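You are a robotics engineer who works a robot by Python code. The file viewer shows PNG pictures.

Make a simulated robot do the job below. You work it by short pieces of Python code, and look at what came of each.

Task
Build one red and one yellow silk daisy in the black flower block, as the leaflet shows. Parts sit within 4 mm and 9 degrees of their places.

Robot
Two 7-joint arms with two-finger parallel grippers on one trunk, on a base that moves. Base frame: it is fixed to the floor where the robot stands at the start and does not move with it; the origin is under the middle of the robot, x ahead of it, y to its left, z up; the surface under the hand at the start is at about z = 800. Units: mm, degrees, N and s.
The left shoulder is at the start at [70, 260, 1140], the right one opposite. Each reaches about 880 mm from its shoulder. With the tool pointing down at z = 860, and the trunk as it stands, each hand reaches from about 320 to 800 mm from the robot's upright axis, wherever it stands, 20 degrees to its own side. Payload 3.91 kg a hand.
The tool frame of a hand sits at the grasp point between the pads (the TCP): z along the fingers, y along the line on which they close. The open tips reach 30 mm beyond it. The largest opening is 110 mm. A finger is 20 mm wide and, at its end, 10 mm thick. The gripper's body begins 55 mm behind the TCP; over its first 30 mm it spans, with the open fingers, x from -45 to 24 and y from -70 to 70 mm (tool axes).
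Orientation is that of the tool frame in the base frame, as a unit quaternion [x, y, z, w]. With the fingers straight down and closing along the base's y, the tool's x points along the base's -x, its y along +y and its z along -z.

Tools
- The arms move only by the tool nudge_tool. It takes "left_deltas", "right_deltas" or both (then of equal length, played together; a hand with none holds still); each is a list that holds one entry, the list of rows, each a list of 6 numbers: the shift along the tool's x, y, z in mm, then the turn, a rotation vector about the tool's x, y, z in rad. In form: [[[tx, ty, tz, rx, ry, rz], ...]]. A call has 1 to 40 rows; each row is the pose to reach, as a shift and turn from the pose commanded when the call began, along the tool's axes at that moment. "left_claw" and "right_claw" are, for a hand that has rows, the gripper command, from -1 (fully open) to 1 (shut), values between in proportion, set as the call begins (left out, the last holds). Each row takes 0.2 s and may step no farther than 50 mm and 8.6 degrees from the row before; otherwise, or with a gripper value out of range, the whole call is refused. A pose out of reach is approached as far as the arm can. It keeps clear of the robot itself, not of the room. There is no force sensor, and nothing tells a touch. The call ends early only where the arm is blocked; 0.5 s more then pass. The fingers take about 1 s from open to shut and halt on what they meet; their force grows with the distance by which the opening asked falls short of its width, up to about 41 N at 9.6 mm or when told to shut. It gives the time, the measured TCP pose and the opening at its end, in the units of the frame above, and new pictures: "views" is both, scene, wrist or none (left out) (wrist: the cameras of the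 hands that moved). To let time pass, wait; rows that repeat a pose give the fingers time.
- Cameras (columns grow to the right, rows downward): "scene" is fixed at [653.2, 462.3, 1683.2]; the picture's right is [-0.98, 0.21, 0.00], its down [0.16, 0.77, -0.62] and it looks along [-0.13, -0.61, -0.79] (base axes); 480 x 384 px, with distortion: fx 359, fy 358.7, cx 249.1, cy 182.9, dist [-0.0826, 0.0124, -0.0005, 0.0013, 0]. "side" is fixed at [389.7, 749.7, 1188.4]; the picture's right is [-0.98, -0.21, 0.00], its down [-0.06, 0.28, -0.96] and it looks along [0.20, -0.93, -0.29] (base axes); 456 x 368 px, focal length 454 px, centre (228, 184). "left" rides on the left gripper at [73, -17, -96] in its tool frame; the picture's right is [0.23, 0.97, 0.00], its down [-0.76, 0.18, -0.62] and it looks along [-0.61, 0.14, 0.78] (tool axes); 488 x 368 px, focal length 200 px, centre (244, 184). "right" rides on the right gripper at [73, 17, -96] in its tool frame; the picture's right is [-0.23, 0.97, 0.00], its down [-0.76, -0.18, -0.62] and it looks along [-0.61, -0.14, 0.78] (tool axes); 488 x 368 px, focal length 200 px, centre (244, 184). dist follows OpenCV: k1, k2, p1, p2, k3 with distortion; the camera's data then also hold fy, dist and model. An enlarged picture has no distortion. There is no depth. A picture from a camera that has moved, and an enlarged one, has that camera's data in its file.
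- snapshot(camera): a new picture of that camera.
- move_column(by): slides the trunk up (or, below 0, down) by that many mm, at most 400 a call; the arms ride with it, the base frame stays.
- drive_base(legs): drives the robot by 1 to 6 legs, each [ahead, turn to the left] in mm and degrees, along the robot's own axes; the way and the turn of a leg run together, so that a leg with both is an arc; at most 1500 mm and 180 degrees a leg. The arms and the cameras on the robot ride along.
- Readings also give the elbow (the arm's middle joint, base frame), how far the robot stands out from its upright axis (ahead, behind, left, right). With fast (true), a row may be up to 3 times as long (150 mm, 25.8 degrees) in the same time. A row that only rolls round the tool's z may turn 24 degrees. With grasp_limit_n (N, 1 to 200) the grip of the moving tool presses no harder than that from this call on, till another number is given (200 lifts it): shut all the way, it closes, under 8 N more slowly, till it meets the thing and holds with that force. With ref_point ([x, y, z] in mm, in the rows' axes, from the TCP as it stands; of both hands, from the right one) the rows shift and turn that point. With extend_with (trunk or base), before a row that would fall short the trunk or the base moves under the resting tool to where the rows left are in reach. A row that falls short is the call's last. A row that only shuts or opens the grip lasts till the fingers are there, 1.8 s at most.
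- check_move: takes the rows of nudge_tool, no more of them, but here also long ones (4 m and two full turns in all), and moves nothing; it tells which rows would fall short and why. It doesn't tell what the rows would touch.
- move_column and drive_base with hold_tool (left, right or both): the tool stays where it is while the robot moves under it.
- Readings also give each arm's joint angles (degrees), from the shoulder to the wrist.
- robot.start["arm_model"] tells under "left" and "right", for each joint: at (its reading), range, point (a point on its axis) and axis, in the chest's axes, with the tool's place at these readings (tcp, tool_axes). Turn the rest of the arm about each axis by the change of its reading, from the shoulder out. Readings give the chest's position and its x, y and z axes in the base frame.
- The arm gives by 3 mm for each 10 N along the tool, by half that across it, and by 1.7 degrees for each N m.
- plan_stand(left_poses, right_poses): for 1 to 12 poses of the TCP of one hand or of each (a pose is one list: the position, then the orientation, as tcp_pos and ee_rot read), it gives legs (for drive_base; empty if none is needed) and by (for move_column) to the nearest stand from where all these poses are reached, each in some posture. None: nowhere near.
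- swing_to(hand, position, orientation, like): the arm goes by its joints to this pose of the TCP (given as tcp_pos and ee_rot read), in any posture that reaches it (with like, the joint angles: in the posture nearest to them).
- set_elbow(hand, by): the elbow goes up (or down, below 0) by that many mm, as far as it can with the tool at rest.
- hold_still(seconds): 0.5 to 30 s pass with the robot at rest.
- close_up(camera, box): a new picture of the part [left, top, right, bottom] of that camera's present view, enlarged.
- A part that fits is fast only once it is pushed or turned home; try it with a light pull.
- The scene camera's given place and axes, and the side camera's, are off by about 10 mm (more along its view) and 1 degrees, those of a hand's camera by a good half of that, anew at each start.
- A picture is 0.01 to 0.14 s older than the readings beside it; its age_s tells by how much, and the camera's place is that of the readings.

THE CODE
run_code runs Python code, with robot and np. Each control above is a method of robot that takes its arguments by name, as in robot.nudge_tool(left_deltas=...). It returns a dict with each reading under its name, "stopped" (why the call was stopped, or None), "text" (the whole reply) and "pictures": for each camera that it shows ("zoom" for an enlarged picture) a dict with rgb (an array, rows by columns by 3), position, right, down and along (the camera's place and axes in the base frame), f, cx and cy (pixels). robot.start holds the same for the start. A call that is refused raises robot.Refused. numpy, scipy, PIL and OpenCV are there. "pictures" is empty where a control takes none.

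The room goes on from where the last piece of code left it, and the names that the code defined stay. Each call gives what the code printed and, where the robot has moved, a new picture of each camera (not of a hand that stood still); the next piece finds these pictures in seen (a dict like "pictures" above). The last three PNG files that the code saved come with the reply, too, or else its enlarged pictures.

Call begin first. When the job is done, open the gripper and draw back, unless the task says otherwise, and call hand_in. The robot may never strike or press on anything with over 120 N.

Request:
begin()

```text
The code runs in /workdir/runs/start0.
time_s: 0.0
left_tcp_pos: [453.6, 58.5, 1167.3]
left_ee_rot: [0.0, 1.0, -0.001, 0.001]
left_grip_width: 109.9
left_joint angles: [151.2, 3.3, -125.6, 99.3, -48.2, 55.6, -172.5]
left_elbow: [267.3, 256.1, 1466.1]
right_tcp_pos: [408.8, -333.3, 1120.5]
right_ee_rot: [0.0, 1.0, 0.0, -0.001]
right_grip_width: 109.9
right_joint angles: [-19.8, 142.9, 36.4, 122.0, -62.4, 42.1, 159.5]
right_elbow: [200.2, -471.5, 1425.8]
trunk travel left (down, up): [-650.0, 290.0]
robot x, y, heading: [-1.4, -0.6, 0.2]
stands out: [500.0, 284.0, 333.0, 554.0]
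chest position: [-0.0, 0.1, 1141.0]
chest axes: [[1.0, 0.0, -0.0001], [0.0, 1.0, 0.0001], [0.0001, -0.0001, 1.0]]
at 0 s; pictures: scene, right, left, side
```

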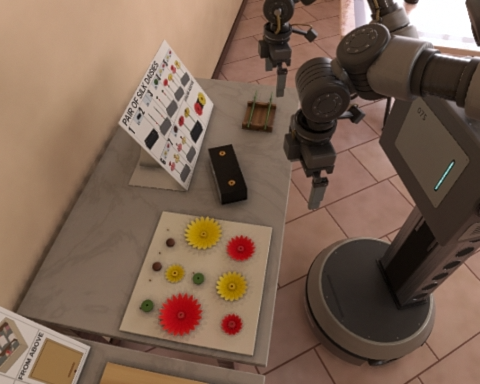

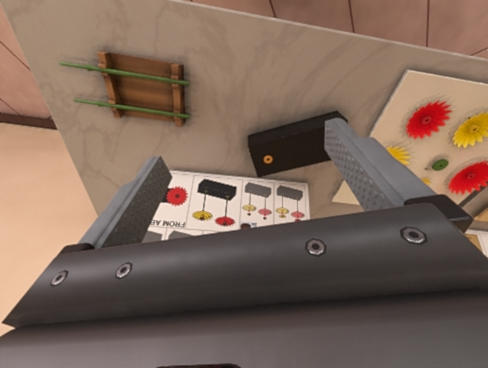

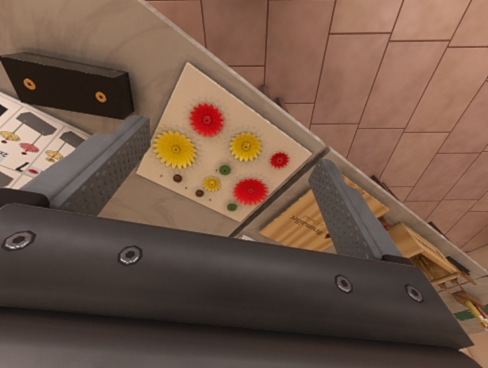

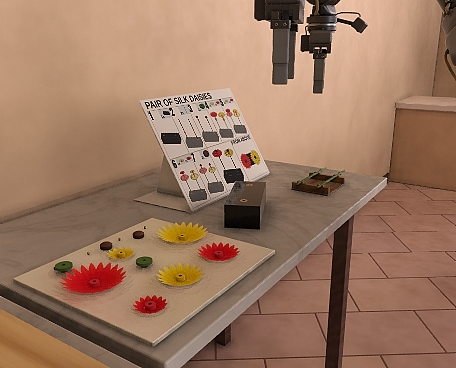

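```python
import json
print({k:(v if k not in('pictures',) else None) for k,v in robot.start.items()})
from PIL import Image
def save(p,name):
    Image.fromarray(p['rgb']).save(name)
r=robot.close_up(camera='side',box=[135,85,275,215]); save(r['pictures']['zoom'],'a.png'); print(r['text'], r['pictures']['zoom']['rgb'].shape)
r=robot.close_up(camera='scene',box=[110,35,225,195]); save(r['pictures']['zoom'],'b.png')
r=robot.close_up(camera='scene',box=[115,200,285,360]); save(r['pictures']['zoom'],'c.png')
```

```text
{'stopped': None, 'text': 'time_s: 0.0\nleft_tcp_pos: [453.6, 58.5, 1167.3]\nleft_ee_rot: [0.0, 1.0, -0.001, 0.001]\nleft_grip_width: 109.9\nleft_joint angles: [151.2, 3.3, -125.6, 99.3, -48.2, 55.6, -172.5]\nleft_elbow: [267.3, 256.1, 1466.1]\nright_tcp_pos: [408.8, -333.3, 1120.5]\nright_ee_rot: [0.0, 1.0, 0.0, -0.001]\nright_grip_width: 109.9\nright_joint angles: [-19.8, 142.9, 36.4, 122.0, -62.4, 42.1, 159.5]\nright_elbow: [200.2, -471.5, 1425.8]\ntrunk travel left (down, up): [-650.0, 290.0]\nrobot x, y, heading: [-1.4, -0.6, 0.2]\nstands out: [500.0, 284.0, 333.0, 554.0]\nchest position: [-0.0, 0.1, 1141.0]\nchest axes: [[1.0, 0.0, -0.0001], [0.0, 1.0, 0.0001], [0.0001, -0.0001, 1.0]]', 'time_s': 0.0, 'left_tcp_pos': [453.6, 58.5, 1167.3], 'left_ee_rot': [0.0, 1.0, -0.001, 0.001], 'left_grip_width': 109.9, 'left_joint angles': [151.2, 3.3, -125.6, 99.3, -48.2, 55.6, -172.5], 'left_elbow': [267.3, 256.1, 1466.1], 'right_tcp_pos': [408.8, -333.3, 1120.5], 'right_ee_rot': [0.0, 1.0, 0.0, -0.001], 'right_grip_width': 109.9, 'right_joint angles': [-19.8, 142.9, 36.4, 122.0, -62.4, 42.1, 159.5], 'right_elbow': [200.2, -471.5, 1425.8], 'trunk travel left (down, up)': [-650.0, 290.0], 'robot x, y, heading': [-1.4, -0.6, 0.2], 'stands out': [500.0, 284.0, 333.0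, 554.0], 'chest position': [-0.0, 0.1, 1141.0], 'chest axes': [[1.0, 0.0, -0.0001], [0.0, 1.0, 0.0001], [0.0001, -0.0001, 1.0]], 'pictures': None, 'arm_model': {'left': {'at': [151.17, 3.31, -125.56, 99.27, -48.18, 55.59, -172.46], 'range': [[-66.0, 170.0], [-23.0, 147.0], [-147.0, 147.0], [2.0, 144.0], [-84.0, 84.0], [-115.0, 115.0], [-172.0, 172.0]], 'point': [[69.8, 187.9, 0.1], [69.8, 260.3, 0.0], [124.5, 266.9, 99.3], [268.5, 257.0, 323.6], [389.8, 66.6, 261.7], [453.2, 58.2, 217.8], [453.1, 58.2, 162.8]], 'axis': [[0.0, -1.0, 0.0001], [-0.8761, 0.0001, 0.4821], [-0.4813, -0.0579, -0.8746], [0.6965, 0.5806, -0.4217], [-0.5608, 0.0737, -0.8247], [0.1307, 0.9914, -0.0003], [0.0006, 0.0002, 1.0]], 'slides': [False, False, False, False, False, False, False], 'tcp': [453.1, 58.2, 27.8], 'tool_axes': [[-1.0, -0.0006, 0.0006], [-0.0006, 1.0, -0.0002], [-0.0006, -0.0002, -1.0]]}, 'right': {'at': [-19.75, 142.92, 36.39, 122.03, -62.4, 42.11, 159.51], 'range': [[-66.0, 170.0], [-23.0, 147.0], [-147.0, 147.0], [2.0, 144.0], [-84.0, 84.0], [-115.0, 115.0], [-172.0, 172.0]], 'point': [[69.8, -187.6, 0.1], [69.8, -260.0, 0.1], [100.4, -328.4, 85.4], [199.1, -473.4, 286.3], [360.3, -314.2, 227.4], [409.0, -332.4, 169.9], [409.0, -332.4, 114.9]], 'axis': [[0.0, -1.0, 0.0001], [-0.9412, 0.0, 0.3378], [0.2695, -0.6028, 0.751], [-0.3944, 0.6424, 0.6571], [0.6944, -0.2601, 0.671], [0.3507, 0.9365, 0.0], [0.0005, -0.0002, -1.0]], 'slides': [False, False, False, False, False, False, False], 'tcp': [409.1, -332.5, -20.1], 'tool_axes': [[-1.0, 0.0008, -0.0005], [0.0008, 1.0, -0.0002], [0.0005, -0.0002, -1.0]]}}}
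2.83 times; it has an f, cx and cy of its own (368, 456, 3)
at 0 s; pictures: a.png, b.png, c.png
```

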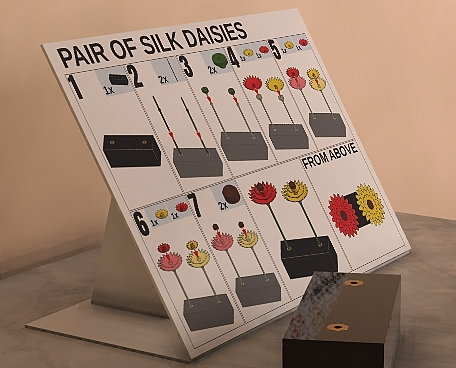

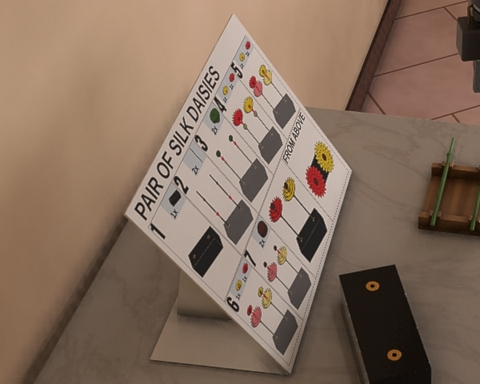

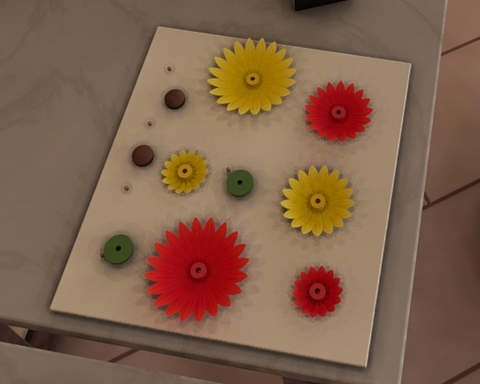

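```python
import cv2
from scipy.spatial.transform import Rotation as Rot
def zoom(cam,box,name=None):
    r=robot.close_up(camera=cam,box=[int(b) for b in box]); p=r['pictures']['zoom']
    if name: save(p,name)
    return p
def ray(p,u,v):
    x=(u-p['cx'])/p['f']; y=(v-p['cy'])/p.get('fy',p['f'])
    if p.get('dist') is not None:
        K=np.array([[p['f'],0,p['cx']],[0,p.get('fy',p['f']),p['cy']],[0,0,1]])
        x,y=cv2.undistortPoints(np.array([[[u,v]]],float),K,np.array(p['dist'],float))[0,0]
    d=np.array(p['along'])+x*np.array(p['right'])+y*np.array(p['down'])
    return np.array(p['position'],float),d/np.linalg.norm(d)
def onz(p,u,v,z):
    o,d=ray(p,u,v); return o+d*(z-o[2])/d[2]
def proj(p,X):
    q=np.array(X,float)-np.array(p['position'])
    z=q@np.array(p['along']); return np.array([p['cx']+p['f']*(q@np.array(p['right']))/z,p['cy']+p.get('fy',p['f'])*(q@np.array(p['down']))/z]).T
def tri(rays):
    A=np.zeros((3,3));b=np.zeros(3)
    for o,d in rays:
        M=np.eye(3)-np.outer(d,d);A+=M;b+=M@o
    X=np.linalg.solve(A,b)
    return X,[round(float(np.linalg.norm(np.cross(X-o,d))),2) for o,d in rays]
P0=robot.start['pictures']
for k,p in P0.items(): print(k,{a:b for a,b in p.items() if a!='rgb'})
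zoom('side',[142,100,218,162],'a.png');zoom('side',[195,95,271,157],'b.png');zoom('side',[165,145,245,210],'c.png')
sc=P0['scene']
for n,uv in dict(blockA=(222,153),blockB=(232,183),yL=(203,232),rM=(240,247),yM=(232,286),rS=(232,323),rL=(180,314),yS=(174,272),g1=(198,278),g2=(146,305),b1=(170,242),b2=(156,266),rack=(260,115),t1=(162,211),t2=(276,224),t3=(253,354),t4=(121,329)).items():
    print(n,onz(sc,*uv,850 if 'block' in n else 810).round(0))
```

```text
scene {'position': array([ 653.2,  462.3, 1683.2]), 'right': array([-0.9786,  0.2059,  0.    ]), 'down': array([ 0.1618,  0.769 , -0.6185]), 'along': array([-0.1274, -0.6052, -0.7858]), 'f': 359.0, 'cx': 249.1, 'cy': 182.9, 'fy': 358.7, 'dist': array([-0.0826,  0.0124, -0.0005,  0.0013,  0.    ]), 'model': 'radial', 'age_s': 0.09}
right {'position': array([ 335.8, -316.5, 1215.1]), 'right': array([0.2271, 0.9739, 0.0012]), 'down': array([ 0.7628, -0.1787,  0.6214]), 'along': array([ 0.6054, -0.1401, -0.7835]), 'f': 200.0, 'cx': 244.0, 'cy': 184.0, 'age_s': 0.106}
left {'position': array([ 380.5,   40.6, 1262.5]), 'right': array([-2.271e-01,  9.739e-01,  3.000e-04]), 'down': array([0.7625, 0.1776, 0.6221]), 'along': array([ 0.6058,  0.1416, -0.783 ]), 'f': 200.0, 'cx': 244.0, 'cy': 184.0, 'age_s': 0.09}
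side {'position': array([ 389.7,  749.7, 1188.4]), 'right': array([-0.9769, -0.2137,  0.    ]), 'down': array([-0.0621,  0.284 , -0.9568]), 'along': array([ 0.2045, -0.9347, -0.2907]), 'f': 453.5, 'cx': 228.0, 'cy': 184.0, 'age_s': 0.081}
blockA [ 577. -315.  850.]
blockB [ 568. -189.  850.]
yL [674. -65. 810.]
rM [582.   2. 810.]
yM [623. 107. 810.]
rS [640. 199. 810.]
rL [760. 153. 810.]
yS [765.  39. 810.]
g1 [705.  68. 810.]
g2 [841. 114. 810.]
b1 [768. -52. 810.]
b2 [810.  13. 810.]
rack [ 408. -511.  810.]
t1 [ 783. -160.  810.]
t2 [467. -49. 810.]
t3 [606. 278. 810.]
t4 [903. 162. 810.]
at 0 s; pictures: a.png, b.png, c.png
```

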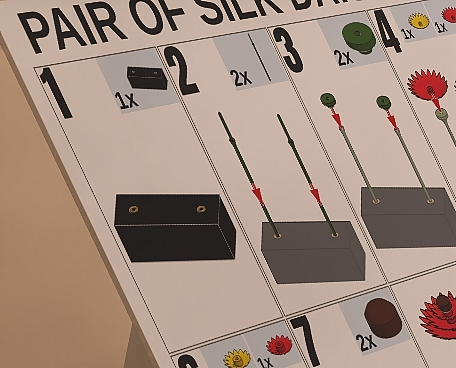

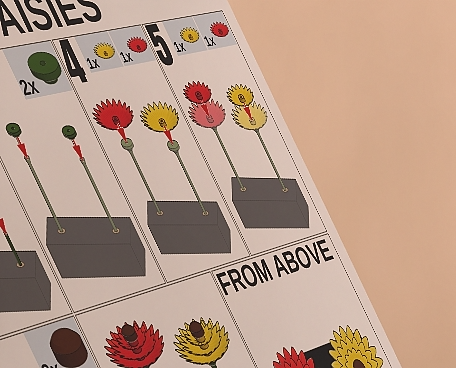

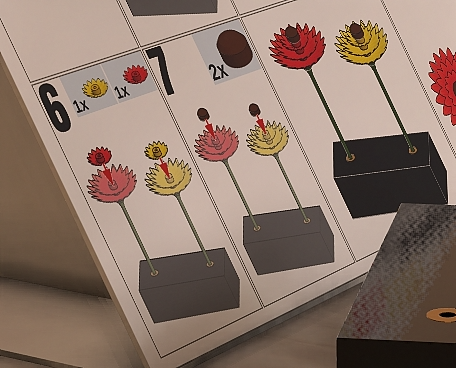

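```python
sd=P0['side']
for n,a,b in [('leafTL',(119,123),(139,99)),('leafTR',(165,41),(229,87)),('leafBL',(185,191),(192,213)),('leafBR',(214,103),(269,172)),('holeFar',(222,153),(249,184)),('holeNear',(232,183),(244,200)),('trayFL',(253,354),(154,341)),('trayBR',(162,211),(152,218)),('trayFR',(276,224),(274,251)),('trayBL',(121,329),(14,279)),('tabFR',(297,95),(386,178))]:
    X,e=tri([ray(sc,*a),ray(sd,*b)]); print(n,X.round(0),e)
for uv in [(267,367),(281,240),(295,110),(17,315),(195,78)]: print(onz(sc,*uv,800).round(0))
S={'last':robot.start}
CMD={}
def pose(hand,r=None):
    r=r or S['last']
    return np.array(r[hand+'_tcp_pos'],float),Rot.from_quat(r[hand+'_ee_rot'])
def sync(hand):
    CMD[hand]=pose(hand)
for h in('left','right'): sync(h)
def Rdown(yaw=0,pitch=0):
    # yaw about base z; pitch>0 tips the fingers forward (towards heading)
    return Rot.from_euler('z',yaw,degrees=True)*Rot.from_euler('y',-pitch,degrees=True)*Rot.from_quat([0,1,0,0])
def rows_to(hand,wps,step=30,astep=7):
    p0,R0=CMD[hand]; rows=[]; pa,Ra=p0,R0
    for pb,Rb in wps:
        pb=np.array(pb,float)
        rv=(Ra.inv()*Rb).as_rotvec()
        n=max(1,int(np.ceil(max(np.linalg.norm(pb-pa)/step,np.degrees(np.linalg.norm(rv))/astep))))
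        for i in range(1,n+1):
            p=pa+(pb-pa)*i/n; R=Ra*Rot.from_rotvec(rv*i/n)
            rows.append((p,R))
        pa,Ra=pb,Rb
    return rows
def rel(hand,rows):
    p0,R0=CMD[hand]
    return [[float(x) for x in np.r_[R0.inv().apply(p-p0),(R0.inv()*R).as_rotvec()]] for p,R in rows]
def report(hand):
    p,R=pose(hand); pc,Rc=CMD[hand]
    print(hand,'at',p,'err',(p-pc).round(1),'rot err',np.degrees((R*Rc.inv()).as_rotvec()).round(2),'grip',S['last'][hand+'_grip_width'],'t',S['last']['time_s'])
def go(hand,pos=None,R=None,claw=None,step=30,astep=7,wps=None,views=None,hold=0,quiet=False,**kw):
    if wps is None: wps=[(CMD[hand][0] if pos is None else pos, CMD[hand][1] if R is None else R)]
    rows=rows_to(hand,wps,step,astep); rows+= [rows[-1]]*hold
    while rows:
        ch,rows=rows[:40],rows[40:]
        a={hand+'_deltas':[rel(hand,ch)]}
        if claw is not None: a[hand+'_claw']=claw
        if views and not rows: a['views']=views
        r=robot.nudge_tool(**a,**kw); S['last']=r
        CMD[hand]=ch[-1]
        if r['stopped']:
            print('STOPPED',r['stopped']); report(hand); sync(hand); raise RuntimeError('stopped')
    if not quiet: report(hand)
    return r
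def check(hand,wps):
    r=robot.check_move(**{hand+'_deltas':[rel(hand,[(np.array(p,float),R) for p,R in wps])]}); print(r['text']); return r
check('left',[([620,60,980],Rdown()),([700,60,900],Rdown()),([830,114,830],Rdown())])
check('right',[([420,-500,980],Rdown()),([420,-500,850],Rdown())])
```

```text
leafTL [ 836. -274. 1067.] [4.01, 4.01]
leafTR [ 697. -650. 1066.] [4.22, 4.22]
leafBL [ 702. -231.  801.] [9.0, 9.0]
leafBR [ 560. -615.  811.] [2.92, 2.92]
holeFar [ 573. -308.  861.] [5.38, 5.38]
holeNear [ 563. -184.  861.] [5.8, 5.8]
trayFL [600. 276. 817.] [7.23, 7.23]
trayBR [ 777. -166.  807.] [7.58, 7.58]
trayFR [471. -45. 814.] [2.65, 2.65]
trayBL [898. 158. 810.] [7.05, 7.05]
tabFR [ 224. -603.  810.] [16.11, 16.11]
[580. 310. 800.]
[465.  -1. 800.]
[ 270. -523.  800.]
[1171.   77.  800.]
[ 615. -802.  800.]
left hand would fall short: row 1, 2, 3 (row 1: joint 3, 7 at its end (1 is at the shoulder); short by 80.0 mm and 0.0 degrees; no clear posture reaches the last pose from here; it does with the base 200.0 mm ahead and 0.0 to the left; with extend_with the robot looks for a place from which the rows are in reach)
every row is in reach
at 0 s; pictures: scene, side
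```

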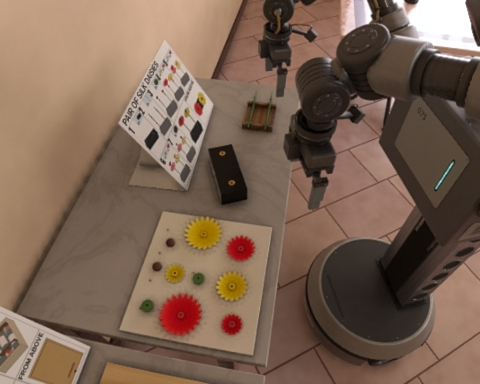

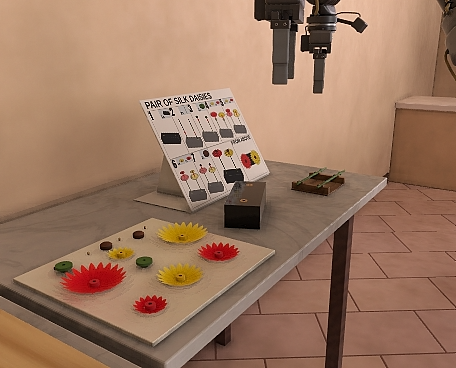

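```python
r=go('right',[380,-480,1000],Rdown(-20),views='wrist')
p=r['pictures']['right']; print({a:b for a,b in p.items() if a!='rgb'}); print(r['text'])
print(robot.plan_stand(left_poses=[[840,114,840]+list(Rdown(-20).as_quat()),[570,-310,1080]+list(Rdown(-20).as_quat()),[580,0,840]+list(Rdown(-20).as_quat())])['text'])
```

```text
right at [ 381.6 -479.6  998.2] err [ 1.6  0.4 -1.8] rot err [ 0.11 -0.02  0.08] grip 109.9 t 1.9
{'position': array([ 317.7, -439.3, 1094.6]), 'right': array([0.547 , 0.8371, 0.0017]), 'down': array([ 0.6545, -0.4289,  0.6226]), 'along': array([ 0.522 , -0.3394, -0.7826]), 'f': 200.0, 'cx': 244.0, 'cy': 184.0, 'age_s': 0.098}
time_s: 1.9
left_tcp_pos: [453.7, 58.1, 1167.2]
left_ee_rot: [0.0, 1.0, -0.001, 0.0]
left_grip_width: 109.9
left_joint angles: [151.3, 3.2, -125.6, 99.1, -48.2, 55.8, -172.6]
left_elbow: [269.5, 255.9, 1462.7]
right_tcp_pos: [381.6, -479.6, 998.2]
right_ee_rot: [0.173, 0.985, 0.001, 0.0]
right_grip_width: 109.9
right_joint angles: [-20.3, 120.8, 19.7, 122.2, -70.8, 22.2, 156.7]
right_elbow: [167.7, -581.4, 1318.3]
right joints allow a turn about the tool's z of: [10.0, -330.0]
trunk travel left (down, up): [-650.0, 290.0]
robot x, y, heading: [-1.4, -0.6, 0.2]
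stands out: [500.0, 284.0, 333.0, 664.0]
chest position: [-0.0, 0.2, 1137.5]
chest axes: [[1.0, 0.0, -0.0001], [0.0, 1.0, 0.0004], [0.0001, -0.0004, 1.0]]
legs: [[0.0, -45.0], [318.2, 0.0], [0.0, 45.0]]
by: 0.0
at 2 s; pictures: scene, right, side
```

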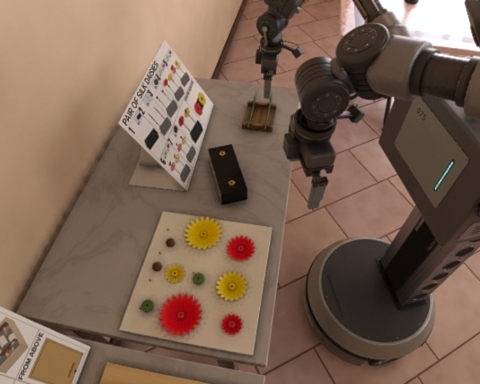

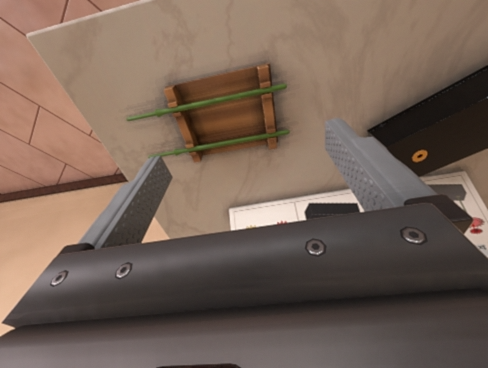

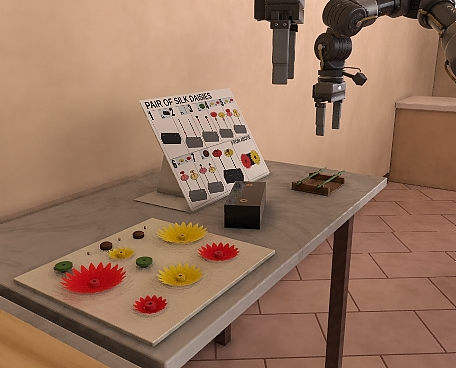

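```python
V={}
V['rack1']=zoom('right',[115,45,305,185],'a.png')
print({a:b for a,b in V['rack1'].items() if a!='rgb'},V['rack1']['rgb'].shape)
r=go('right',[490,-400,1080],Rdown(-20,35),views='wrist')
p=r['pictures']['right']
Image.fromarray(p['rgb'][::-1,::-1]).save('b.png')
```

```text
{'position': array([ 317.7, -439.3, 1094.6]), 'right': array([0.547 , 0.8371, 0.0017]), 'down': array([ 0.6545, -0.4289,  0.6226]), 'along': array([ 0.522 , -0.3394, -0.7826]), 'f': 513.7, 'cx': 331.3, 'cy': 361.2, 'age_s': 0.098} (368, 488, 3)
right at [ 453.8 -427.1 1052.5] err [-36.2 -27.1 -27.5] rot err [ 4.03 11.11  0.37] grip 109.9 t 4.1
at 4 s; pictures: scene, right, side, a.png, b.png
```

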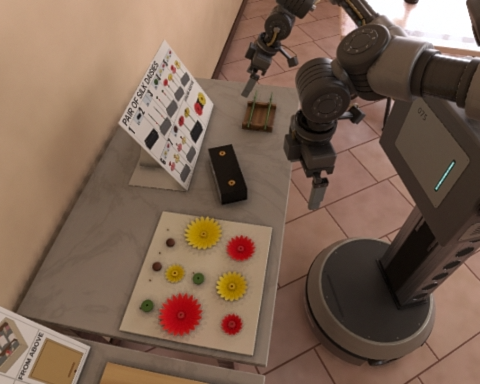

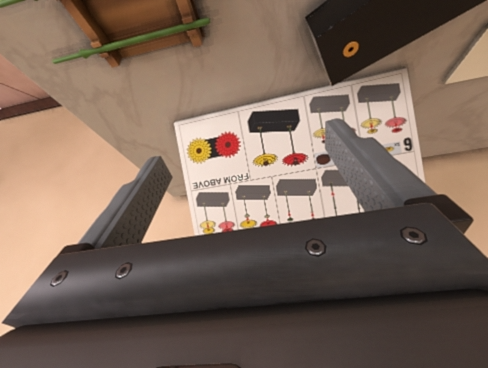

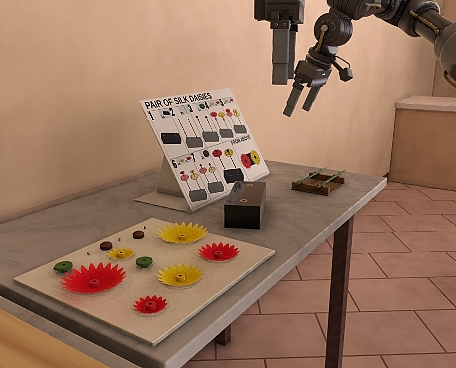

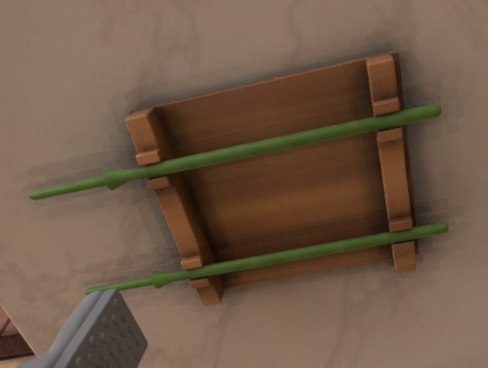

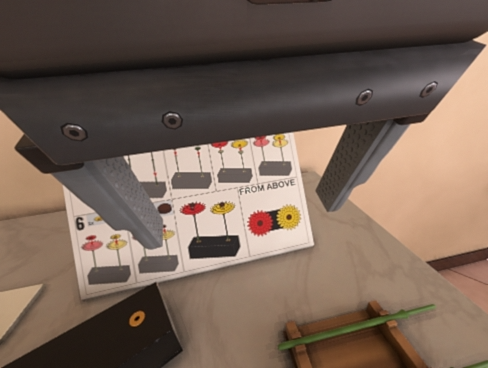

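```python
print(r['text']); print([k for k in r.keys()])
sync('right')
def zoomr(cam,box,name):
    p=zoom(cam,box); Image.fromarray(p['rgb'][::-1,::-1]).save(name); return p
zoomr('right',[175,100,315,190],'a.png');zoomr('right',[190,165,340,245],'b.png');zoomr('right',[300,70,420,170],'c.png')
```

```text
time_s: 4.1
left_tcp_pos: [454.0, 58.5, 1166.9]
left_ee_rot: [0.0, 1.0, -0.001, 0.0]
left_grip_width: 109.9
left_joint angles: [151.1, 3.3, -125.6, 99.3, -48.2, 55.5, -172.4]
left_elbow: [269.9, 260.3, 1464.7]
right_tcp_pos: [453.8, -427.1, 1052.5]
right_ee_rot: [0.167, 0.965, -0.034, 0.198]
right_grip_width: 109.9
right_joint angles: [-38.1, 119.3, 57.4, 128.8, -83.4, 4.0, 172.3]
right_elbow: [209.5, -579.8, 1295.6]
right hand out of reach, approached as far as the arm can: row 5 (row 5: joint 5, 7 at its end (1 is at the shoulder); short by 26.0 mm and 6.0 degrees)
right joints allow a turn about the tool's z of: [0.0, -340.0]
trunk travel left (down, up): [-650.0, 290.0]
robot x, y, heading: [-1.4, -0.6, 0.2]
stands out: [501.0, 284.0, 333.0, 654.0]
chest position: [0.8, -0.3, 1140.6]
chest axes: [[1.0, -0.0001, -0.0004], [0.0001, 1.0, 0.0], [0.0004, 0.0, 1.0]]
['stopped', 'text', 'time_s', 'left_tcp_pos', 'left_ee_rot', 'left_grip_width', 'left_joint angles', 'left_elbow', 'right_tcp_pos', 'right_ee_rot', 'right_grip_width', 'right_joint angles', 'right_elbow', 'right hand out of reach, approached as far as the arm can', "right joints allow a turn about the tool's z of", 'trunk travel left (down, up)', 'robot x, y, heading', 'stands out', 'chest position', 'chest axes', 'pictures']
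at 4 s; pictures: a.png, b.png, c.png
```

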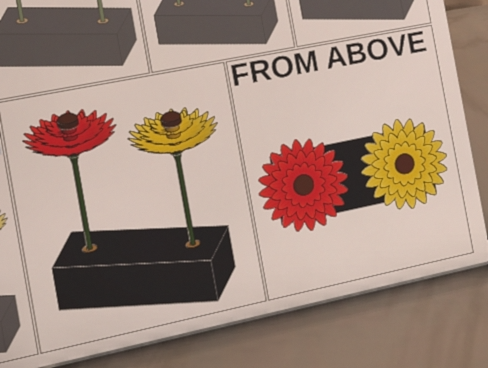

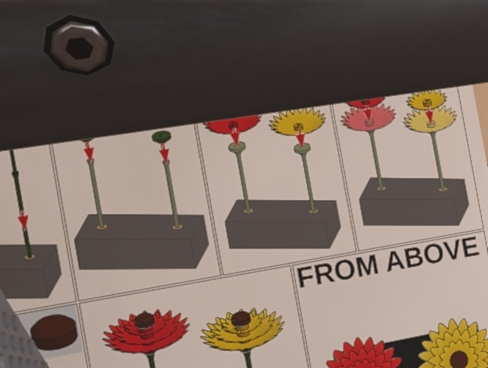

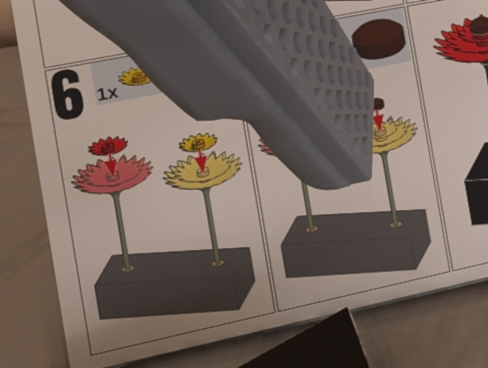

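```python
from scipy.optimize import least_squares
AM=robot.start['arm_model']
def skew(a): return np.array([[0,-a[2],a[1]],[a[2],0,-a[0]],[-a[1],a[0],0]])
def rotm(a,t):
    K=skew(a); return np.eye(3)+np.sin(t)*K+(1-np.cos(t))*K@K
_M={h:dict(at=np.array(AM[h]['at']),ax=[np.array(a)/np.linalg.norm(a) for a in AM[h]['axis']],pt=np.array(AM[h]['point']),tcp=np.array(AM[h]['tcp']),T=np.array(AM[h]['tool_axes']).T,rng=np.array(AM[h]['range'])) for h in AM}
def fk(h,q,full=False):
    m=_M[h]; R=np.eye(3); t=np.zeros(3); pts=[]; axs=[]
    for i in range(7):
        pts.append(R@m['pt'][i]+t); axs.append(R@m['ax'][i])
        Ri=rotm(m['ax'][i],np.radians(q[i]-m['at'][i]))
        t=t+R@(m['pt'][i]-Ri@m['pt'][i]); R=R@Ri
    if full: return R@m['tcp']+t,R@m['T'],np.array(pts),np.array(axs)
    return R@m['tcp']+t,R@m['T']
def ik(h,p,R,q0,iters=80):
    m=_M[h]; q=np.array(q0,float); lo,hi=m['rng'].T; mid=(lo+hi)/2; half=(hi-lo)/2
    for k in range(iters):
        pp,RR,pts,axs=fk(h,q,True)
        e=np.r_[(p-pp)/200,Rot.from_matrix(R@RR.T).as_rotvec()]
        J=np.vstack([np.cross(axs,pp-pts).T/200,axs.T])
        Ji=J.T@np.linalg.inv(J@J.T+1e-3*np.eye(6))
        x=(q-mid)/half
        dq=Ji@e+(np.eye(7)-np.linalg.pinv(J)@J)@(-0.3*x**3)*(k<iters-8)
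        n=np.abs(dq).max()
        if n>0.3: dq*=0.3/n
        q=np.clip(q+np.degrees(dq),lo,hi)
    pp,RR=fk(h,q)
    return q,np.linalg.norm(p-pp)+200*np.linalg.norm(Rot.from_matrix(R@RR.T).as_rotvec())
def margin(h,q):
    lo,hi=_M[h]['rng'].T; return np.minimum(q-lo,hi-q).min()
def sols(h,p,R,chest,n=14,seed=0):
    c,hd=chest; Rc=Rot.from_euler('z',hd,degrees=True)
    pl=Rc.inv().apply(np.array(p,float)-c); Rl=(Rc.inv()*R).as_matrix()
    rng=np.random.default_rng(seed); lo,hi=_M[h]['rng'].T; out=[]
    for i in range(n):
        q,e=ik(h,pl,Rl,lo+(hi-lo)*(0.15+0.7*rng.random(7)),50)
        if e<2 and not any(np.abs(q-o[1]).max()<20 for o in out):
            out.append((round(margin(h,q)),q.round(0),(Rc.apply(fk(h,q,True)[2][3])+c).round(0)))
    return sorted(out,key=lambda o:-o[0])
print(fk('right',r['right_joint angles'])[0]+r['chest position'],r['right_tcp_pos'])
U=np.array([np.cos(np.radians(-20)),np.sin(np.radians(-20)),0]);W=np.array([-U[1],U[0],0]);Z=np.array([0,0,1.])
import time
for cz in (1140,1300):
  ch=(U*130+W*50+Z*cz,-20); print('chest',ch)
  for h,n,p,R in [('left','g2',[841,114,840],Rdown(-20)),('left','rS',[640,199,840],Rdown(-20)),('left','far',[573,-308,1030],Rdown(-50)),('left','near',[563,-184,1030],Rdown(-50)),('right','rack',[408,-511,850],Rdown(-110)),('right','insN',[563,-184,960],Rdown(10,90)),('right','insF',[573,-308,960],Rdown(10,90))]:
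    print(h,n); 
    for s in sols(h,p,R,ch,8)[:3]: print('   ',s)
```

```text
[ 454.96452765 -426.99767073 1053.07062431] [453.8, -427.1, 1052.5]
chest (array([ 139.26104787,    2.52201241, 1140.        ]), -20)
left g2
    (6, array([  93.,  -14.,  105.,   66.,   78.,    9., -142.]), array([ 623.,   34., 1151.]))
    (5, array([  93.,   32., -104.,   66.,  -79.,    7.,  124.]), array([ 670.,  272., 1147.]))
left rS
    (9, array([-57., 138.,  27., 127., -45.,  -2., 161.]), array([ 621.,  363., 1273.]))
    (6, array([  97.,   57., -108.,  127.,  -78.,   -4.,  159.]), array([ 615.,  425., 1159.]))
left far
left near
    (11, array([ 121.,   -4., -103.,   93.,  -73.,   30.,  158.]), array([ 579.,   59., 1329.]))
right rack
    (10, array([ -54.,  137.,   22.,  121.,  -43.,    4., -117.]), array([ 261., -586., 1284.]))
    (8, array([ 107.,  -15.,  120.,  120.,   60.,    2., -101.]), array([ 480., -320., 1233.]))
    (6, array([  99.,   59., -109.,  119.,  -78.,   -1., -121.]), array([ 214., -632., 1165.]))
right insN
    (8, array([ 12.,  14., -54., 136.,  32., -45.,  -4.]), array([ 182., -361.,  779.]))
    (7, array([ 40.,  21., -95., 137.,  77., -43.,  -9.]), array([ 298., -448.,  861.]))
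right insF
    (10, array([ 24.,  42., -54., 134.,  21., -37.,  33.]), array([ 163., -535.,  877.]))
    (10, array([ 13.,  34., -34., 134.,   2., -37.,  34.]), array([ 142., -483.,  830.]))
chest (array([ 139.26104787,    2.52201241, 1300.        ]), -20)
left g2
    (9, array([ 68.,  25., -80.,  40., -75., -13., 102.]), array([ 651.,  233., 1172.]))
    (5, array([  66.,   -8.,   70.,   36.,   79.,  -26., -111.]), array([ 614.,   81., 1154.]))
left rS
    (13, array([ 62.,  54., -92., 108., -71., -23., 141.]), array([ 598.,  417., 1182.]))
left far
left near
    (10, array([ 100.,   -5., -105.,   93.,  -74.,    9.,  158.]), array([ 620.,   38., 1356.]))
right rack
    (18, array([  70.,   56., -100.,  103.,  -66.,  -17., -135.]), array([ 224., -619., 1213.]))
    (8, array([ 82., -15., 119., 104.,  61., -15., -87.]), array([ 485., -322., 1231.]))
right insN
    (31, array([  5.,  21., -59., 113.,  30., -14.,   9.]), array([ 123., -384.,  939.]))
    (30, array([ -6.,  11., -38., 114.,  10., -13.,   3.]), array([  82., -310.,  925.]))
    (16, array([  34.,   25., -104.,  111.,   68.,  -22.,   20.]), array([ 251., -456., 1000.]))
right insF
    (33, array([ 11.,  37., -55., 111.,  25., -10.,  28.]), array([ 117., -484.,  990.]))
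    (32, array([ -4.,  20., -22., 112.,  -5.,  -8.,  18.]), array([  78., -380.,  940.]))
at 4 s; pictures: none, as the robot has not moved
```

```python
for (uu,ww,hd) in [(150,0,-20),(150,100,-20)]:
 for cz in (1250,1420):
  ch=(U*uu+W*ww+Z*cz,hd); print('chest',ch)
  for h,n,p,R in [('left','g2',[841,114,840],Rdown(-20)),('left','rS',[640,199,840],Rdown(-20)),('left','far',[573,-308,1030],Rdown(-70)),('left','near',[563,-184,1030],Rdown(-70)),('right','far',[573,-308,1030],Rdown(0)),('right','near',[563,-184,1030],Rdown(0)),('right','g2',[841,114,840],Rdown(20))]:
    s=sols(h,p,R,ch,6)
    print(h,n,s[:2])
```

```text
chest (array([ 140.95389312,  -51.3030215 , 1250.        ]), -20)
left g2 [(8, array([ 75.,  36., -91.,  57., -76.,  -5., 111.]), array([ 658.,  246., 1167.])), (4, array([  75.,   -8.,   89.,   55.,   80.,  -11., -135.]), array([ 631.,   22., 1151.]))]
left rS [(11, array([ 69.,  64., -93., 116., -73., -18., 140.]), array([ 578.,  413., 1177.]))]
left far [(7, array([ 106.,  -16., -107.,   74.,  -74.,   21.,  130.]), array([ 574.,  -71., 1342.]))]
left near [(14, array([ 109.,    3., -106.,  107.,  -70.,   14.,  145.]), array([ 631.,   34., 1366.]))]
right far [(11, array([ 107.,   13., -107.,  104.,  -73.,   13.,  160.]), array([ 438., -495., 1353.]))]
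right near []
right g2 []
chest (array([ 140.95389312,  -51.3030215 , 1420.        ]), -20)
left g2 [(12, array([  63.,   14., -135.,   18.,  -40.,   32.,  120.]), array([ 621.,  128., 1229.]))]
left rS [(23, array([ 33.,  52., -67.,  87., -61., -30., 110.]), array([ 530.,  382., 1211.])), (6, array([  39.,  -17.,   75.,   84.,   78.,  -47., -145.]), array([ 494.,   12., 1137.]))]
left far [(6, array([  79.,  -17., -101.,   58.,  -78.,   -4.,  115.]), array([ 573.,  -80., 1349.]))]
left near [(11, array([  84.,    2., -108.,   96.,  -73.,   -8.,  134.]), array([ 642.,   23., 1370.]))]
right far [(9, array([  82.,   12., -104.,   92.,  -75.,   -8.,  149.]), array([ 449., -495., 1362.]))]
right near [(7, array([  81.,   -4., -104.,   89.,  -77.,   -9.,  162.]), array([ 484., -396., 1354.]))]
right g2 []
chest (array([ 175.15590745,   42.66624058, 1250.        ]), -20)
left g2 [(8, array([ 76.,  28., -92.,  63., -76.,  -7., 125.]), array([ 699.,  290., 1165.])), (2, array([  77.,  -21.,   94.,   63.,   77.,   -7., -132.]), array([ 626.,   43., 1164.]))]
left rS [(11, array([  76.,   48., -104.,  122.,  -73.,  -21.,  161.]), array([ 667.,  421., 1176.]))]
left far []
left near [(11, array([ 108.,  -12., -105.,   90.,  -72.,   18.,  143.]), array([ 620.,   42., 1355.]))]
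right far [(10, array([ 109.,   27., -110.,  111.,  -74.,   12.,  152.]), array([ 417., -478., 1353.]))]
right near [(0, array([ 109.,   12., -106.,  115.,  -71.,   12.,  172.]), array([ 473., -394., 1362.]))]
right g2 []
chest (array([ 175.15590745,   42.66624058, 1420.        ]), -20)
left g2 [(17, array([  62.,    9., -112.,   19.,  -54.,   13.,  110.]), array([ 648.,  177., 1231.])), (14, array([  62.,   -1.,  114.,   16.,   55.,   12., -115.]), array([ 644.,  171., 1229.]))]
left rS [(17, array([ 36.,  42., -72.,  92., -67., -37., 125.]), array([ 583.,  419., 1184.]))]
left far []
left near [(8, array([  81.,  -13., -105.,   77.,  -76.,   -5.,  131.]), array([ 625.,   33., 1357.]))]
right far [(11, array([  83.,   27., -105.,   99.,  -73.,   -9.,  142.]), array([ 430., -478., 1367.]))]
right near [(10, array([  83.,   11., -107.,  103.,  -74.,  -11.,  161.]), array([ 488., -394., 1365.]))]
right g2 []
at 4 s; pictures: none, as the robot has not moved
```

```python
def upd(r):
    S['last']=r
    for h in('left','right'): sync(h)
    return r
_go_src=None
def go(hand,pos=None,R=None,claw=None,step=30,astep=7,wps=None,views=None,hold=0,quiet=False,**kw):
    if wps is None: wps=[(CMD[hand][0] if pos is None else pos, CMD[hand][1] if R is None else R)]
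    rows=rows_to(hand,wps,step,astep); rows+= [rows[-1]]*hold
    while rows:
        ch,rows=rows[:40],rows[40:]
        a={hand+'_deltas':[rel(hand,ch)]}
        if claw is not None: a[hand+'_claw']=claw
        if views and not rows: a['views']=views
        r=robot.nudge_tool(**a,**kw); S['last']=r
        CMD[hand]=ch[-1]
        odd=[k for k in r if 'out of reach' in k or 'short' in k or 'block' in k]
        if r['stopped'] or odd:
            print('STOPPED',r['stopped'],[(k,r[k]) for k in odd]); report(hand); sync(hand); raise RuntimeError('stopped')
    if not quiet: report(hand)
    return r
r=upd(robot.move_column(by=220)); print(r['text'])
r=upd(robot.drive_base(legs=[[0,-27],[150,0],[0,7]])); print(r['text'])
```

```text
time_s: 7.4
left_tcp_pos: [454.2, 58.0, 1386.7]
left_ee_rot: [0.0, 1.0, -0.001, 0.0]
left_grip_width: 109.9
left_joint angles: [151.3, 3.3, -125.7, 99.2, -48.1, 55.7, -172.5]
left_elbow: [271.2, 256.6, 1681.1]
right_tcp_pos: [454.9, -427.1, 1270.1]
right_ee_rot: [0.167, 0.966, -0.034, 0.197]
right_grip_width: 109.9
right_joint angles: [-38.1, 119.3, 57.6, 128.7, -83.6, 4.2, 172.2]
right_elbow: [213.5, -576.6, 1510.9]
trunk travel left (down, up): [-870.0, 70.0]
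robot x, y, heading: [-1.4, -0.6, 0.2]
stands out: [501.0, 284.0, 333.0, 654.0]
chest position: [0.6, -0.5, 1359.4]
chest axes: [[1.0, 0.0, -0.0005], [0.0, 1.0, 0.0003], [0.0005, -0.0003, 1.0]]
time_s: 11.3
left_tcp_pos: [583.0, -169.9, 1387.2]
left_ee_rot: [0.174, 0.985, 0.0, -0.001]
left_grip_width: 109.9
left_joint angles: [151.3, 3.3, -125.6, 99.2, -48.1, 55.8, -172.5]
left_elbow: [472.0, 82.0, 1684.8]
right_tcp_pos: [415.4, -624.5, 1274.5]
right_ee_rot: [0.333, 0.921, -0.067, 0.189]
right_grip_width: 109.9
right_joint angles: [-37.8, 119.2, 57.5, 128.6, -83.5, 4.4, 172.1]
right_elbow: [137.8, -684.1, 1512.1]
trunk travel left (down, up): [-869.0, 71.0]
robot x, y, heading: [130.3, -66.7, -19.9]
stands out: [501.0, 284.0, 334.0, 653.0]
chest position: [135.2, -67.3, 1359.4]
chest axes: [[0.939, -0.3438, -0.0009], [0.3438, 0.939, -0.0006], [0.001, 0.0003, 1.0]]
at 11 s; pictures: scene, right, left, side
```

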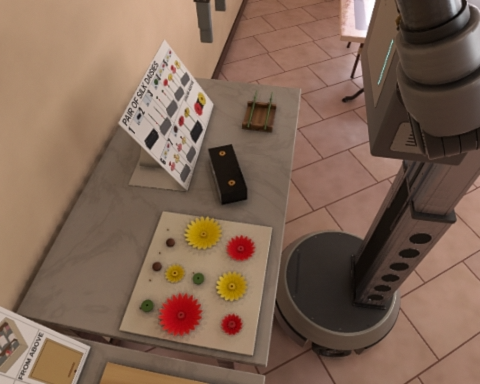

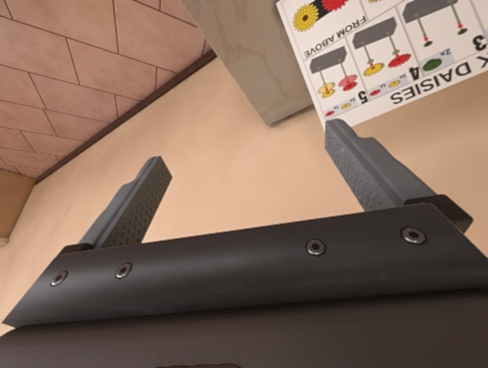

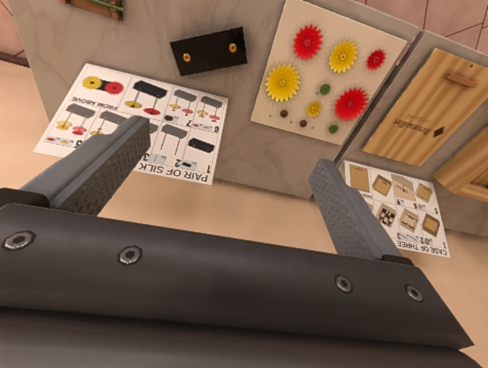

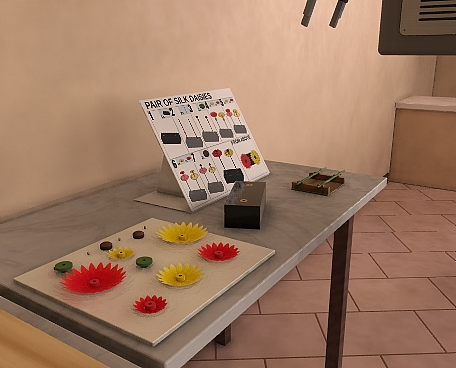

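```python
def chest():
    r=S['last']; return (np.array(r['chest position']),r['robot x, y, heading'][2])
def swing(hand,p,R,like=None):
    a=dict(hand=hand,position=[float(x) for x in p],orientation=[float(x) for x in R.as_quat()])
    if like is not None: a['like']=[float(x) for x in like]
    r=robot.swing_to(**a); S['last']=r; CMD[hand]=(np.array(p,float),R); report(hand); print(r[hand+'_joint angles'],r[hand+'_elbow'],r['stopped']); return r
print(sols('left',[660,40,1020],Rdown(-50),chest()))
swing('left',[660,40,1020],Rdown(-50),[75,35,-95,95,-72,-10,110])
def snap(cam,name=None):
    p=robot.snapshot(camera=cam)['pictures'][cam]
    if name: save(p,name)
    return p
p=snap('left')
```

```text
[(11, array([  91.,   41., -108.,  114.,  -73.,   -6.,  132.]), array([ 653.,  263., 1356.]))]
left at [ 660.5   39.9 1020.4] err [ 0.5 -0.1  0.4] rot err [ 0.1  -0.05  0.1 ] grip 109.9 t 17.4
[95.7, 40.3, -116.0, 114.8, -67.8, -5.4, 132.7] [653.0, 256.9, 1376.3] None
at 17 s; pictures: scene, left, side
```

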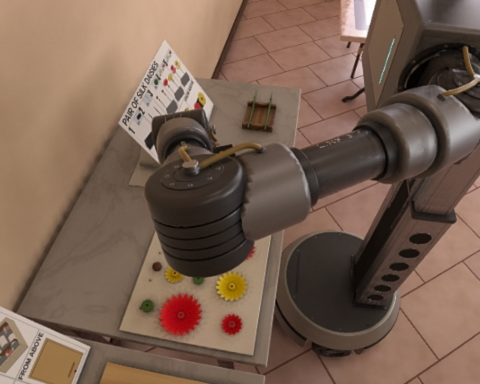

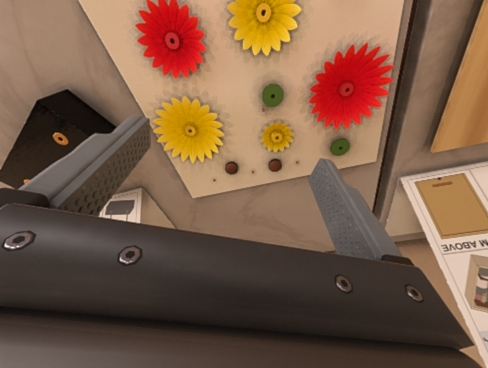

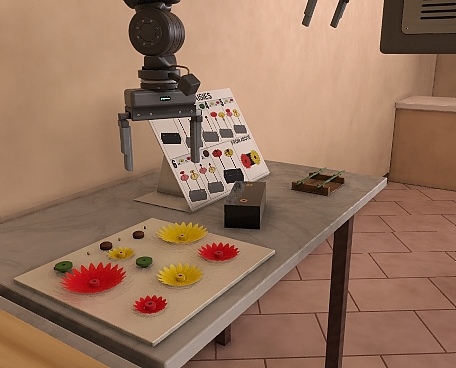

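```python
zoomr('left',[205,75,365,195],'a.png')
zoom('side',[45,225,165,300],'b.png')
zoom('side',[125,215,245,320],'c.png')
```

```text
at 17 s; pictures: a.png, b.png, c.png
```

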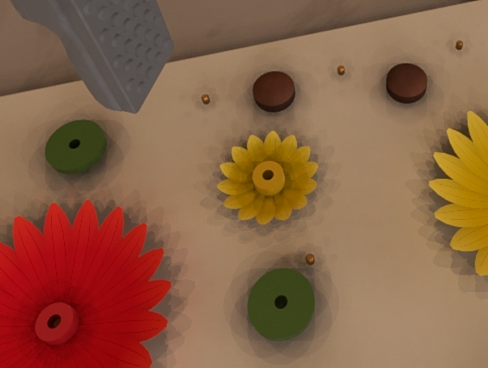

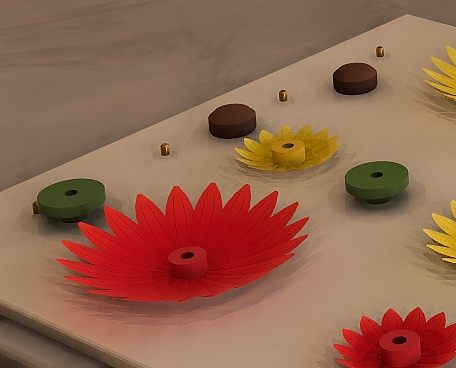

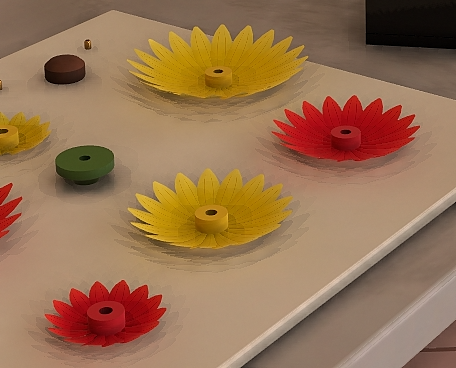

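```python
CAM0={}
for h in('left','right'):
    p=P0[h]; tp,TR=pose(h,robot.start)
    CAM0[h]=(TR.inv().apply(p['position']-tp),TR.inv().as_matrix()@np.array([p['right'],p['down'],p['along']]).T)
    print(h,CAM0[h][0].round(2),CAM0[h][1].T.round(4))
p=snap('left'); tp,TR=pose('left'); print(TR.inv().apply(p['position']-tp),(TR.inv().as_matrix()@np.array([p['right'],p['down'],p['along']]).T).T.round(4))
pts0={n:onz(p,*uv,z) for n,uv,z in [('rM',(172,41),825),('yM',(264,13),825),('yL',(190,130),825),('g1',(273,95),822),('yS',(277,136),825),('rL',(347,89),825),('g2',(340,147),822),('b1',(231,168),822),('b2',(275,165),822),('hN',(61,138),860)]}
pts0['rS']=np.array([636,200,825.]); pts0['hF']=np.array([573,-308,860.])
for k,v in pts0.items(): print(k,v.round(1))
go('left',[715,60,920],Rdown(-50))
p=snap('left')
def zat(cam,p,X,name=None,w=82):
    u,v=proj(p,X); H,Wd=p['rgb'].shape[:2]; h=w*H/Wd
    l=int(np.clip(round(u-w/2),0,Wd-w)); t=int(np.clip(round(v-h/2),0,H-round(h)))
    return zoom(cam,[l,t,l+w,t+round(h)],name)
z1=zat('left',p,pts0['g1'],'a.png');z2=zat('left',p,pts0['yS'],'b.png');z3=zat('left',p,pts0['b2'],'c.png')
print(z1['f'],z1['cx'],z1['cy'])
```

```text
left [ 72.91 -18.09 -95.31] [[ 0.2271  0.9739 -0.0027]
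 [-0.7637  0.1764 -0.6209]
 [-0.6042  0.1432  0.7839]]
right [ 73.19  16.8  -94.45] [[-0.2271  0.9739 -0.0017]
 [-0.7616 -0.1787 -0.6229]
 [-0.607  -0.1401  0.7823]]
[ 73.71195642 -19.27240645 -95.17295745] [[ 2.275e-01  9.738e-01  4.000e-04]
 [-7.598e-01  1.777e-01 -6.254e-01]
 [-6.091e-01  1.420e-01  7.803e-01]]
rM [560.2   6.4 825. ]
yM [604.2 107.4 825. ]
yL [650.6 -58.  825. ]
g1 [684.3  70.2 822. ]
yS [738.9  43.6 825. ]
rL [736.7 154.4 825. ]
g2 [818.9 115.9 822. ]
b1 [744.1 -53.3 822. ]
b2 [785.3  12.2 822. ]
hN [ 545.8 -192.   860. ]
rS [636. 200. 825.]
hF [ 573. -308.  860.]
left at [714.3  59.1 919.3] err [-0.7 -0.9 -0.7] rot err [-0.1   0.05  0.05] grip 109.9 t 18.7
1187.2 297.4 747.9
at 19 s; pictures: scene, left, side, a.png, b.png, c.png
```

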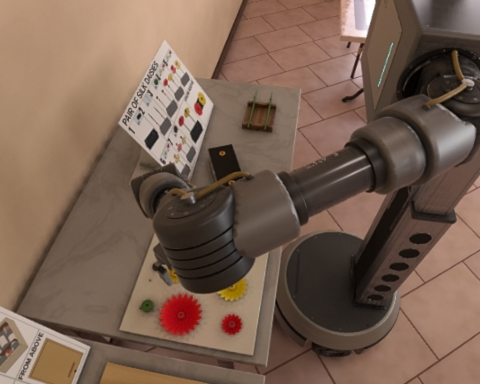

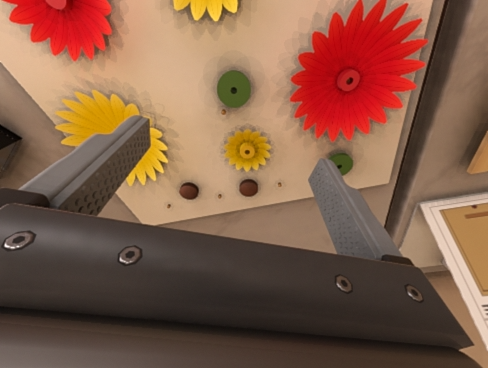

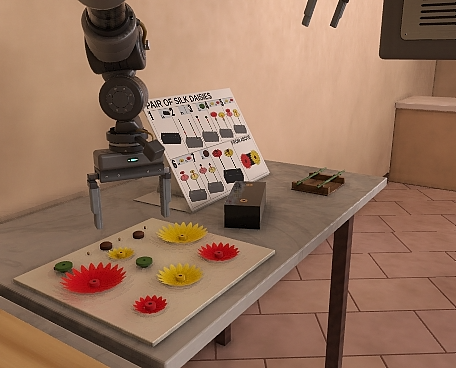

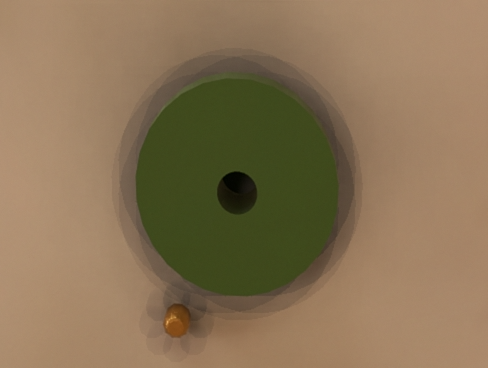

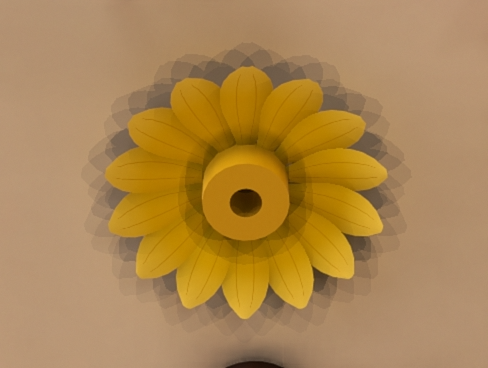

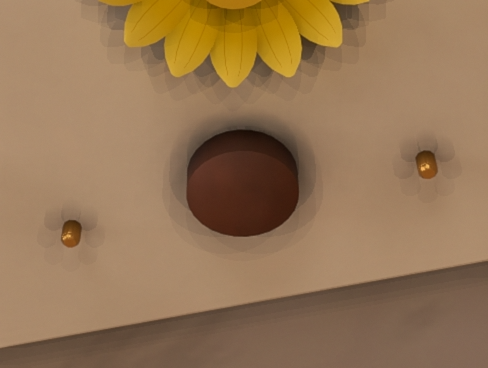

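```python
from scipy import ndimage as ndi
def find_hole(z,X,rad=3.0,search=90):
    """dark round hole near projection of X; returns centre px, ellipse"""
    g=z['rgb'].astype(np.float32); gm=cv2.GaussianBlur(g.max(2),(0,0),0.9)
    c=proj(z,X); dist=(np.array(X)-z['position'])@z['along']; rp=rad*z['f']/dist
    best=None
    for th in np.arange(15,200,4):
        m=(gm<th).astype(np.uint8)
        cs,_=cv2.findContours(m,cv2.RETR_LIST,cv2.CHAIN_APPROX_NONE)
        for k in cs:
            if len(k)<20: continue
            A=cv2.contourArea(k,True)
            if abs(A)<0.45*np.pi*rp*rp or abs(A)>2.2*np.pi*rp*rp: continue
            e=cv2.fitEllipse(k)
            if np.hypot(*(np.array(e[0])-c))>search: continue
            ci=np.round(e[0]).astype(int)
            if not(0<=ci[0]<m.shape[1] and 0<=ci[1]<m.shape[0]) or not m[ci[1],ci[0]]: continue
            P=k[:,0,:]-np.array(e[0]); a=np.radians(e[2]); Q=P@np.array([[np.cos(a),-np.sin(a)],[np.sin(a),np.cos(a)]])
            res=np.std(np.hypot(Q[:,0]/(e[1][0]/2),Q[:,1]/(e[1][1]/2)))
            gy,gx=GR(gm) if best is None or True else None
            gs=np.percentile(np.hypot(gx,gy)[k[:,0,1],k[:,0,0]],25)/th**0.5
            sc_=gs/(res+0.02)
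            if res<0.05 and (best is None or sc_>best[0]): best=(sc_,e,res)
    if best is None: return None
    return np.array(best[1][0])+0.5,best[1]
_gc={}
def GR(gm):
    if _gc.get('id') is not gm: _gc['id']=gm; _gc['g']=np.gradient(gm)
    return _gc['g']
OBS={'left':[],'right':[]}
def visible(cam,p,X,m=12):
    if (np.array(X)-p['position'])@p['along']<30: return False
    u,v=proj(p,X)
    lim=(203+(u)*0.135 if cam=='left' else 268-u*0.135)
    return m<u<488-m and m<v<lim-m
def collect(cam,pts,names,tiles=None):
    p=snap(cam); r=S['last']; rec=dict(p={k:v for k,v in p.items() if k!='rgb'},tcp=pose(cam),o={})
    for n in names:
        if not visible(cam,p,pts[n]): continue
        z=zat(cam,p,pts[n]); f=find_hole(z,pts[n],rad=3.3 if n[0]=='h' else 2.9)
        if f is None: continue
        c,e=f; rec['o'][n]=np.array([(c[0]-z['cx'])/z['f'],(c[1]-z['cy'])/z['f']])
        if tiles is not None:
            im=z['rgb'].copy(); cv2.ellipse(im,e,(0,255,255),1); im=cv2.getRectSubPix(im,(96,96),tuple(float(x) for x in c)); cv2.putText(im,n,(2,12),0,0.45,(255,255,255),1); tiles.append(im)
    OBS[cam].append(rec); print(list(rec['o'])); return rec
def sheet(tiles,name,n=10):
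    t=list(tiles)+[np.zeros_like(tiles[0])]*((-len(tiles))%n)
    Image.fromarray(np.vstack([np.hstack(t[i:i+n]) for i in range(0,len(t),n)])).save(name)
TN=['rM','yM','yL','g1','yS','rL','g2','rS']
tiles=[]
collect('left',pts0,TN,tiles)
for pos,R in [([640,90,930],Rdown(-50)),([620,120,930],Rdown(-90)),([720,130,920],Rdown(-100)),([690,20,920],Rdown(-140))]:
    go('left',pos,R,hold=1); collect('left',pts0,TN,tiles)
sheet(tiles,'a.png'); print(S['last']['left_joint angles'])
```

```text
['g1', 'yS', 'rL', 'g2']
left at [641.2  89.7 929.1] err [ 1.2 -0.3 -0.9] rot err [-0.05 -0.1   0.1 ] grip 109.9 t 19.8
['rM', 'yM', 'yL', 'g1', 'yS', 'rL', 'rS']
left at [619.8 119.6 930.3] err [-0.2 -0.4  0.3] rot err [-0.16 -0.16 -0.16] grip 109.9 t 21.7
['rM', 'yM', 'g1', 'rL', 'g2', 'rS']
left at [722.1 129.1 920.4] err [ 2.1 -0.9  0.4] rot err [-0.24  0.1   0.02] grip 109.9 t 22.9
['rM', 'g1', 'yS', 'rL', 'g2']
left at [691.   20.8 919.2] err [ 1.   0.8 -0.8] rot err [ 0.19 -0.18 -0.23] grip 109.9 t 24.6
['rM', 'yL']
[86.3, 33.0, -121.8, 97.4, -56.9, -7.5, 33.1]
at 25 s; pictures: scene, left, side, a.png
```

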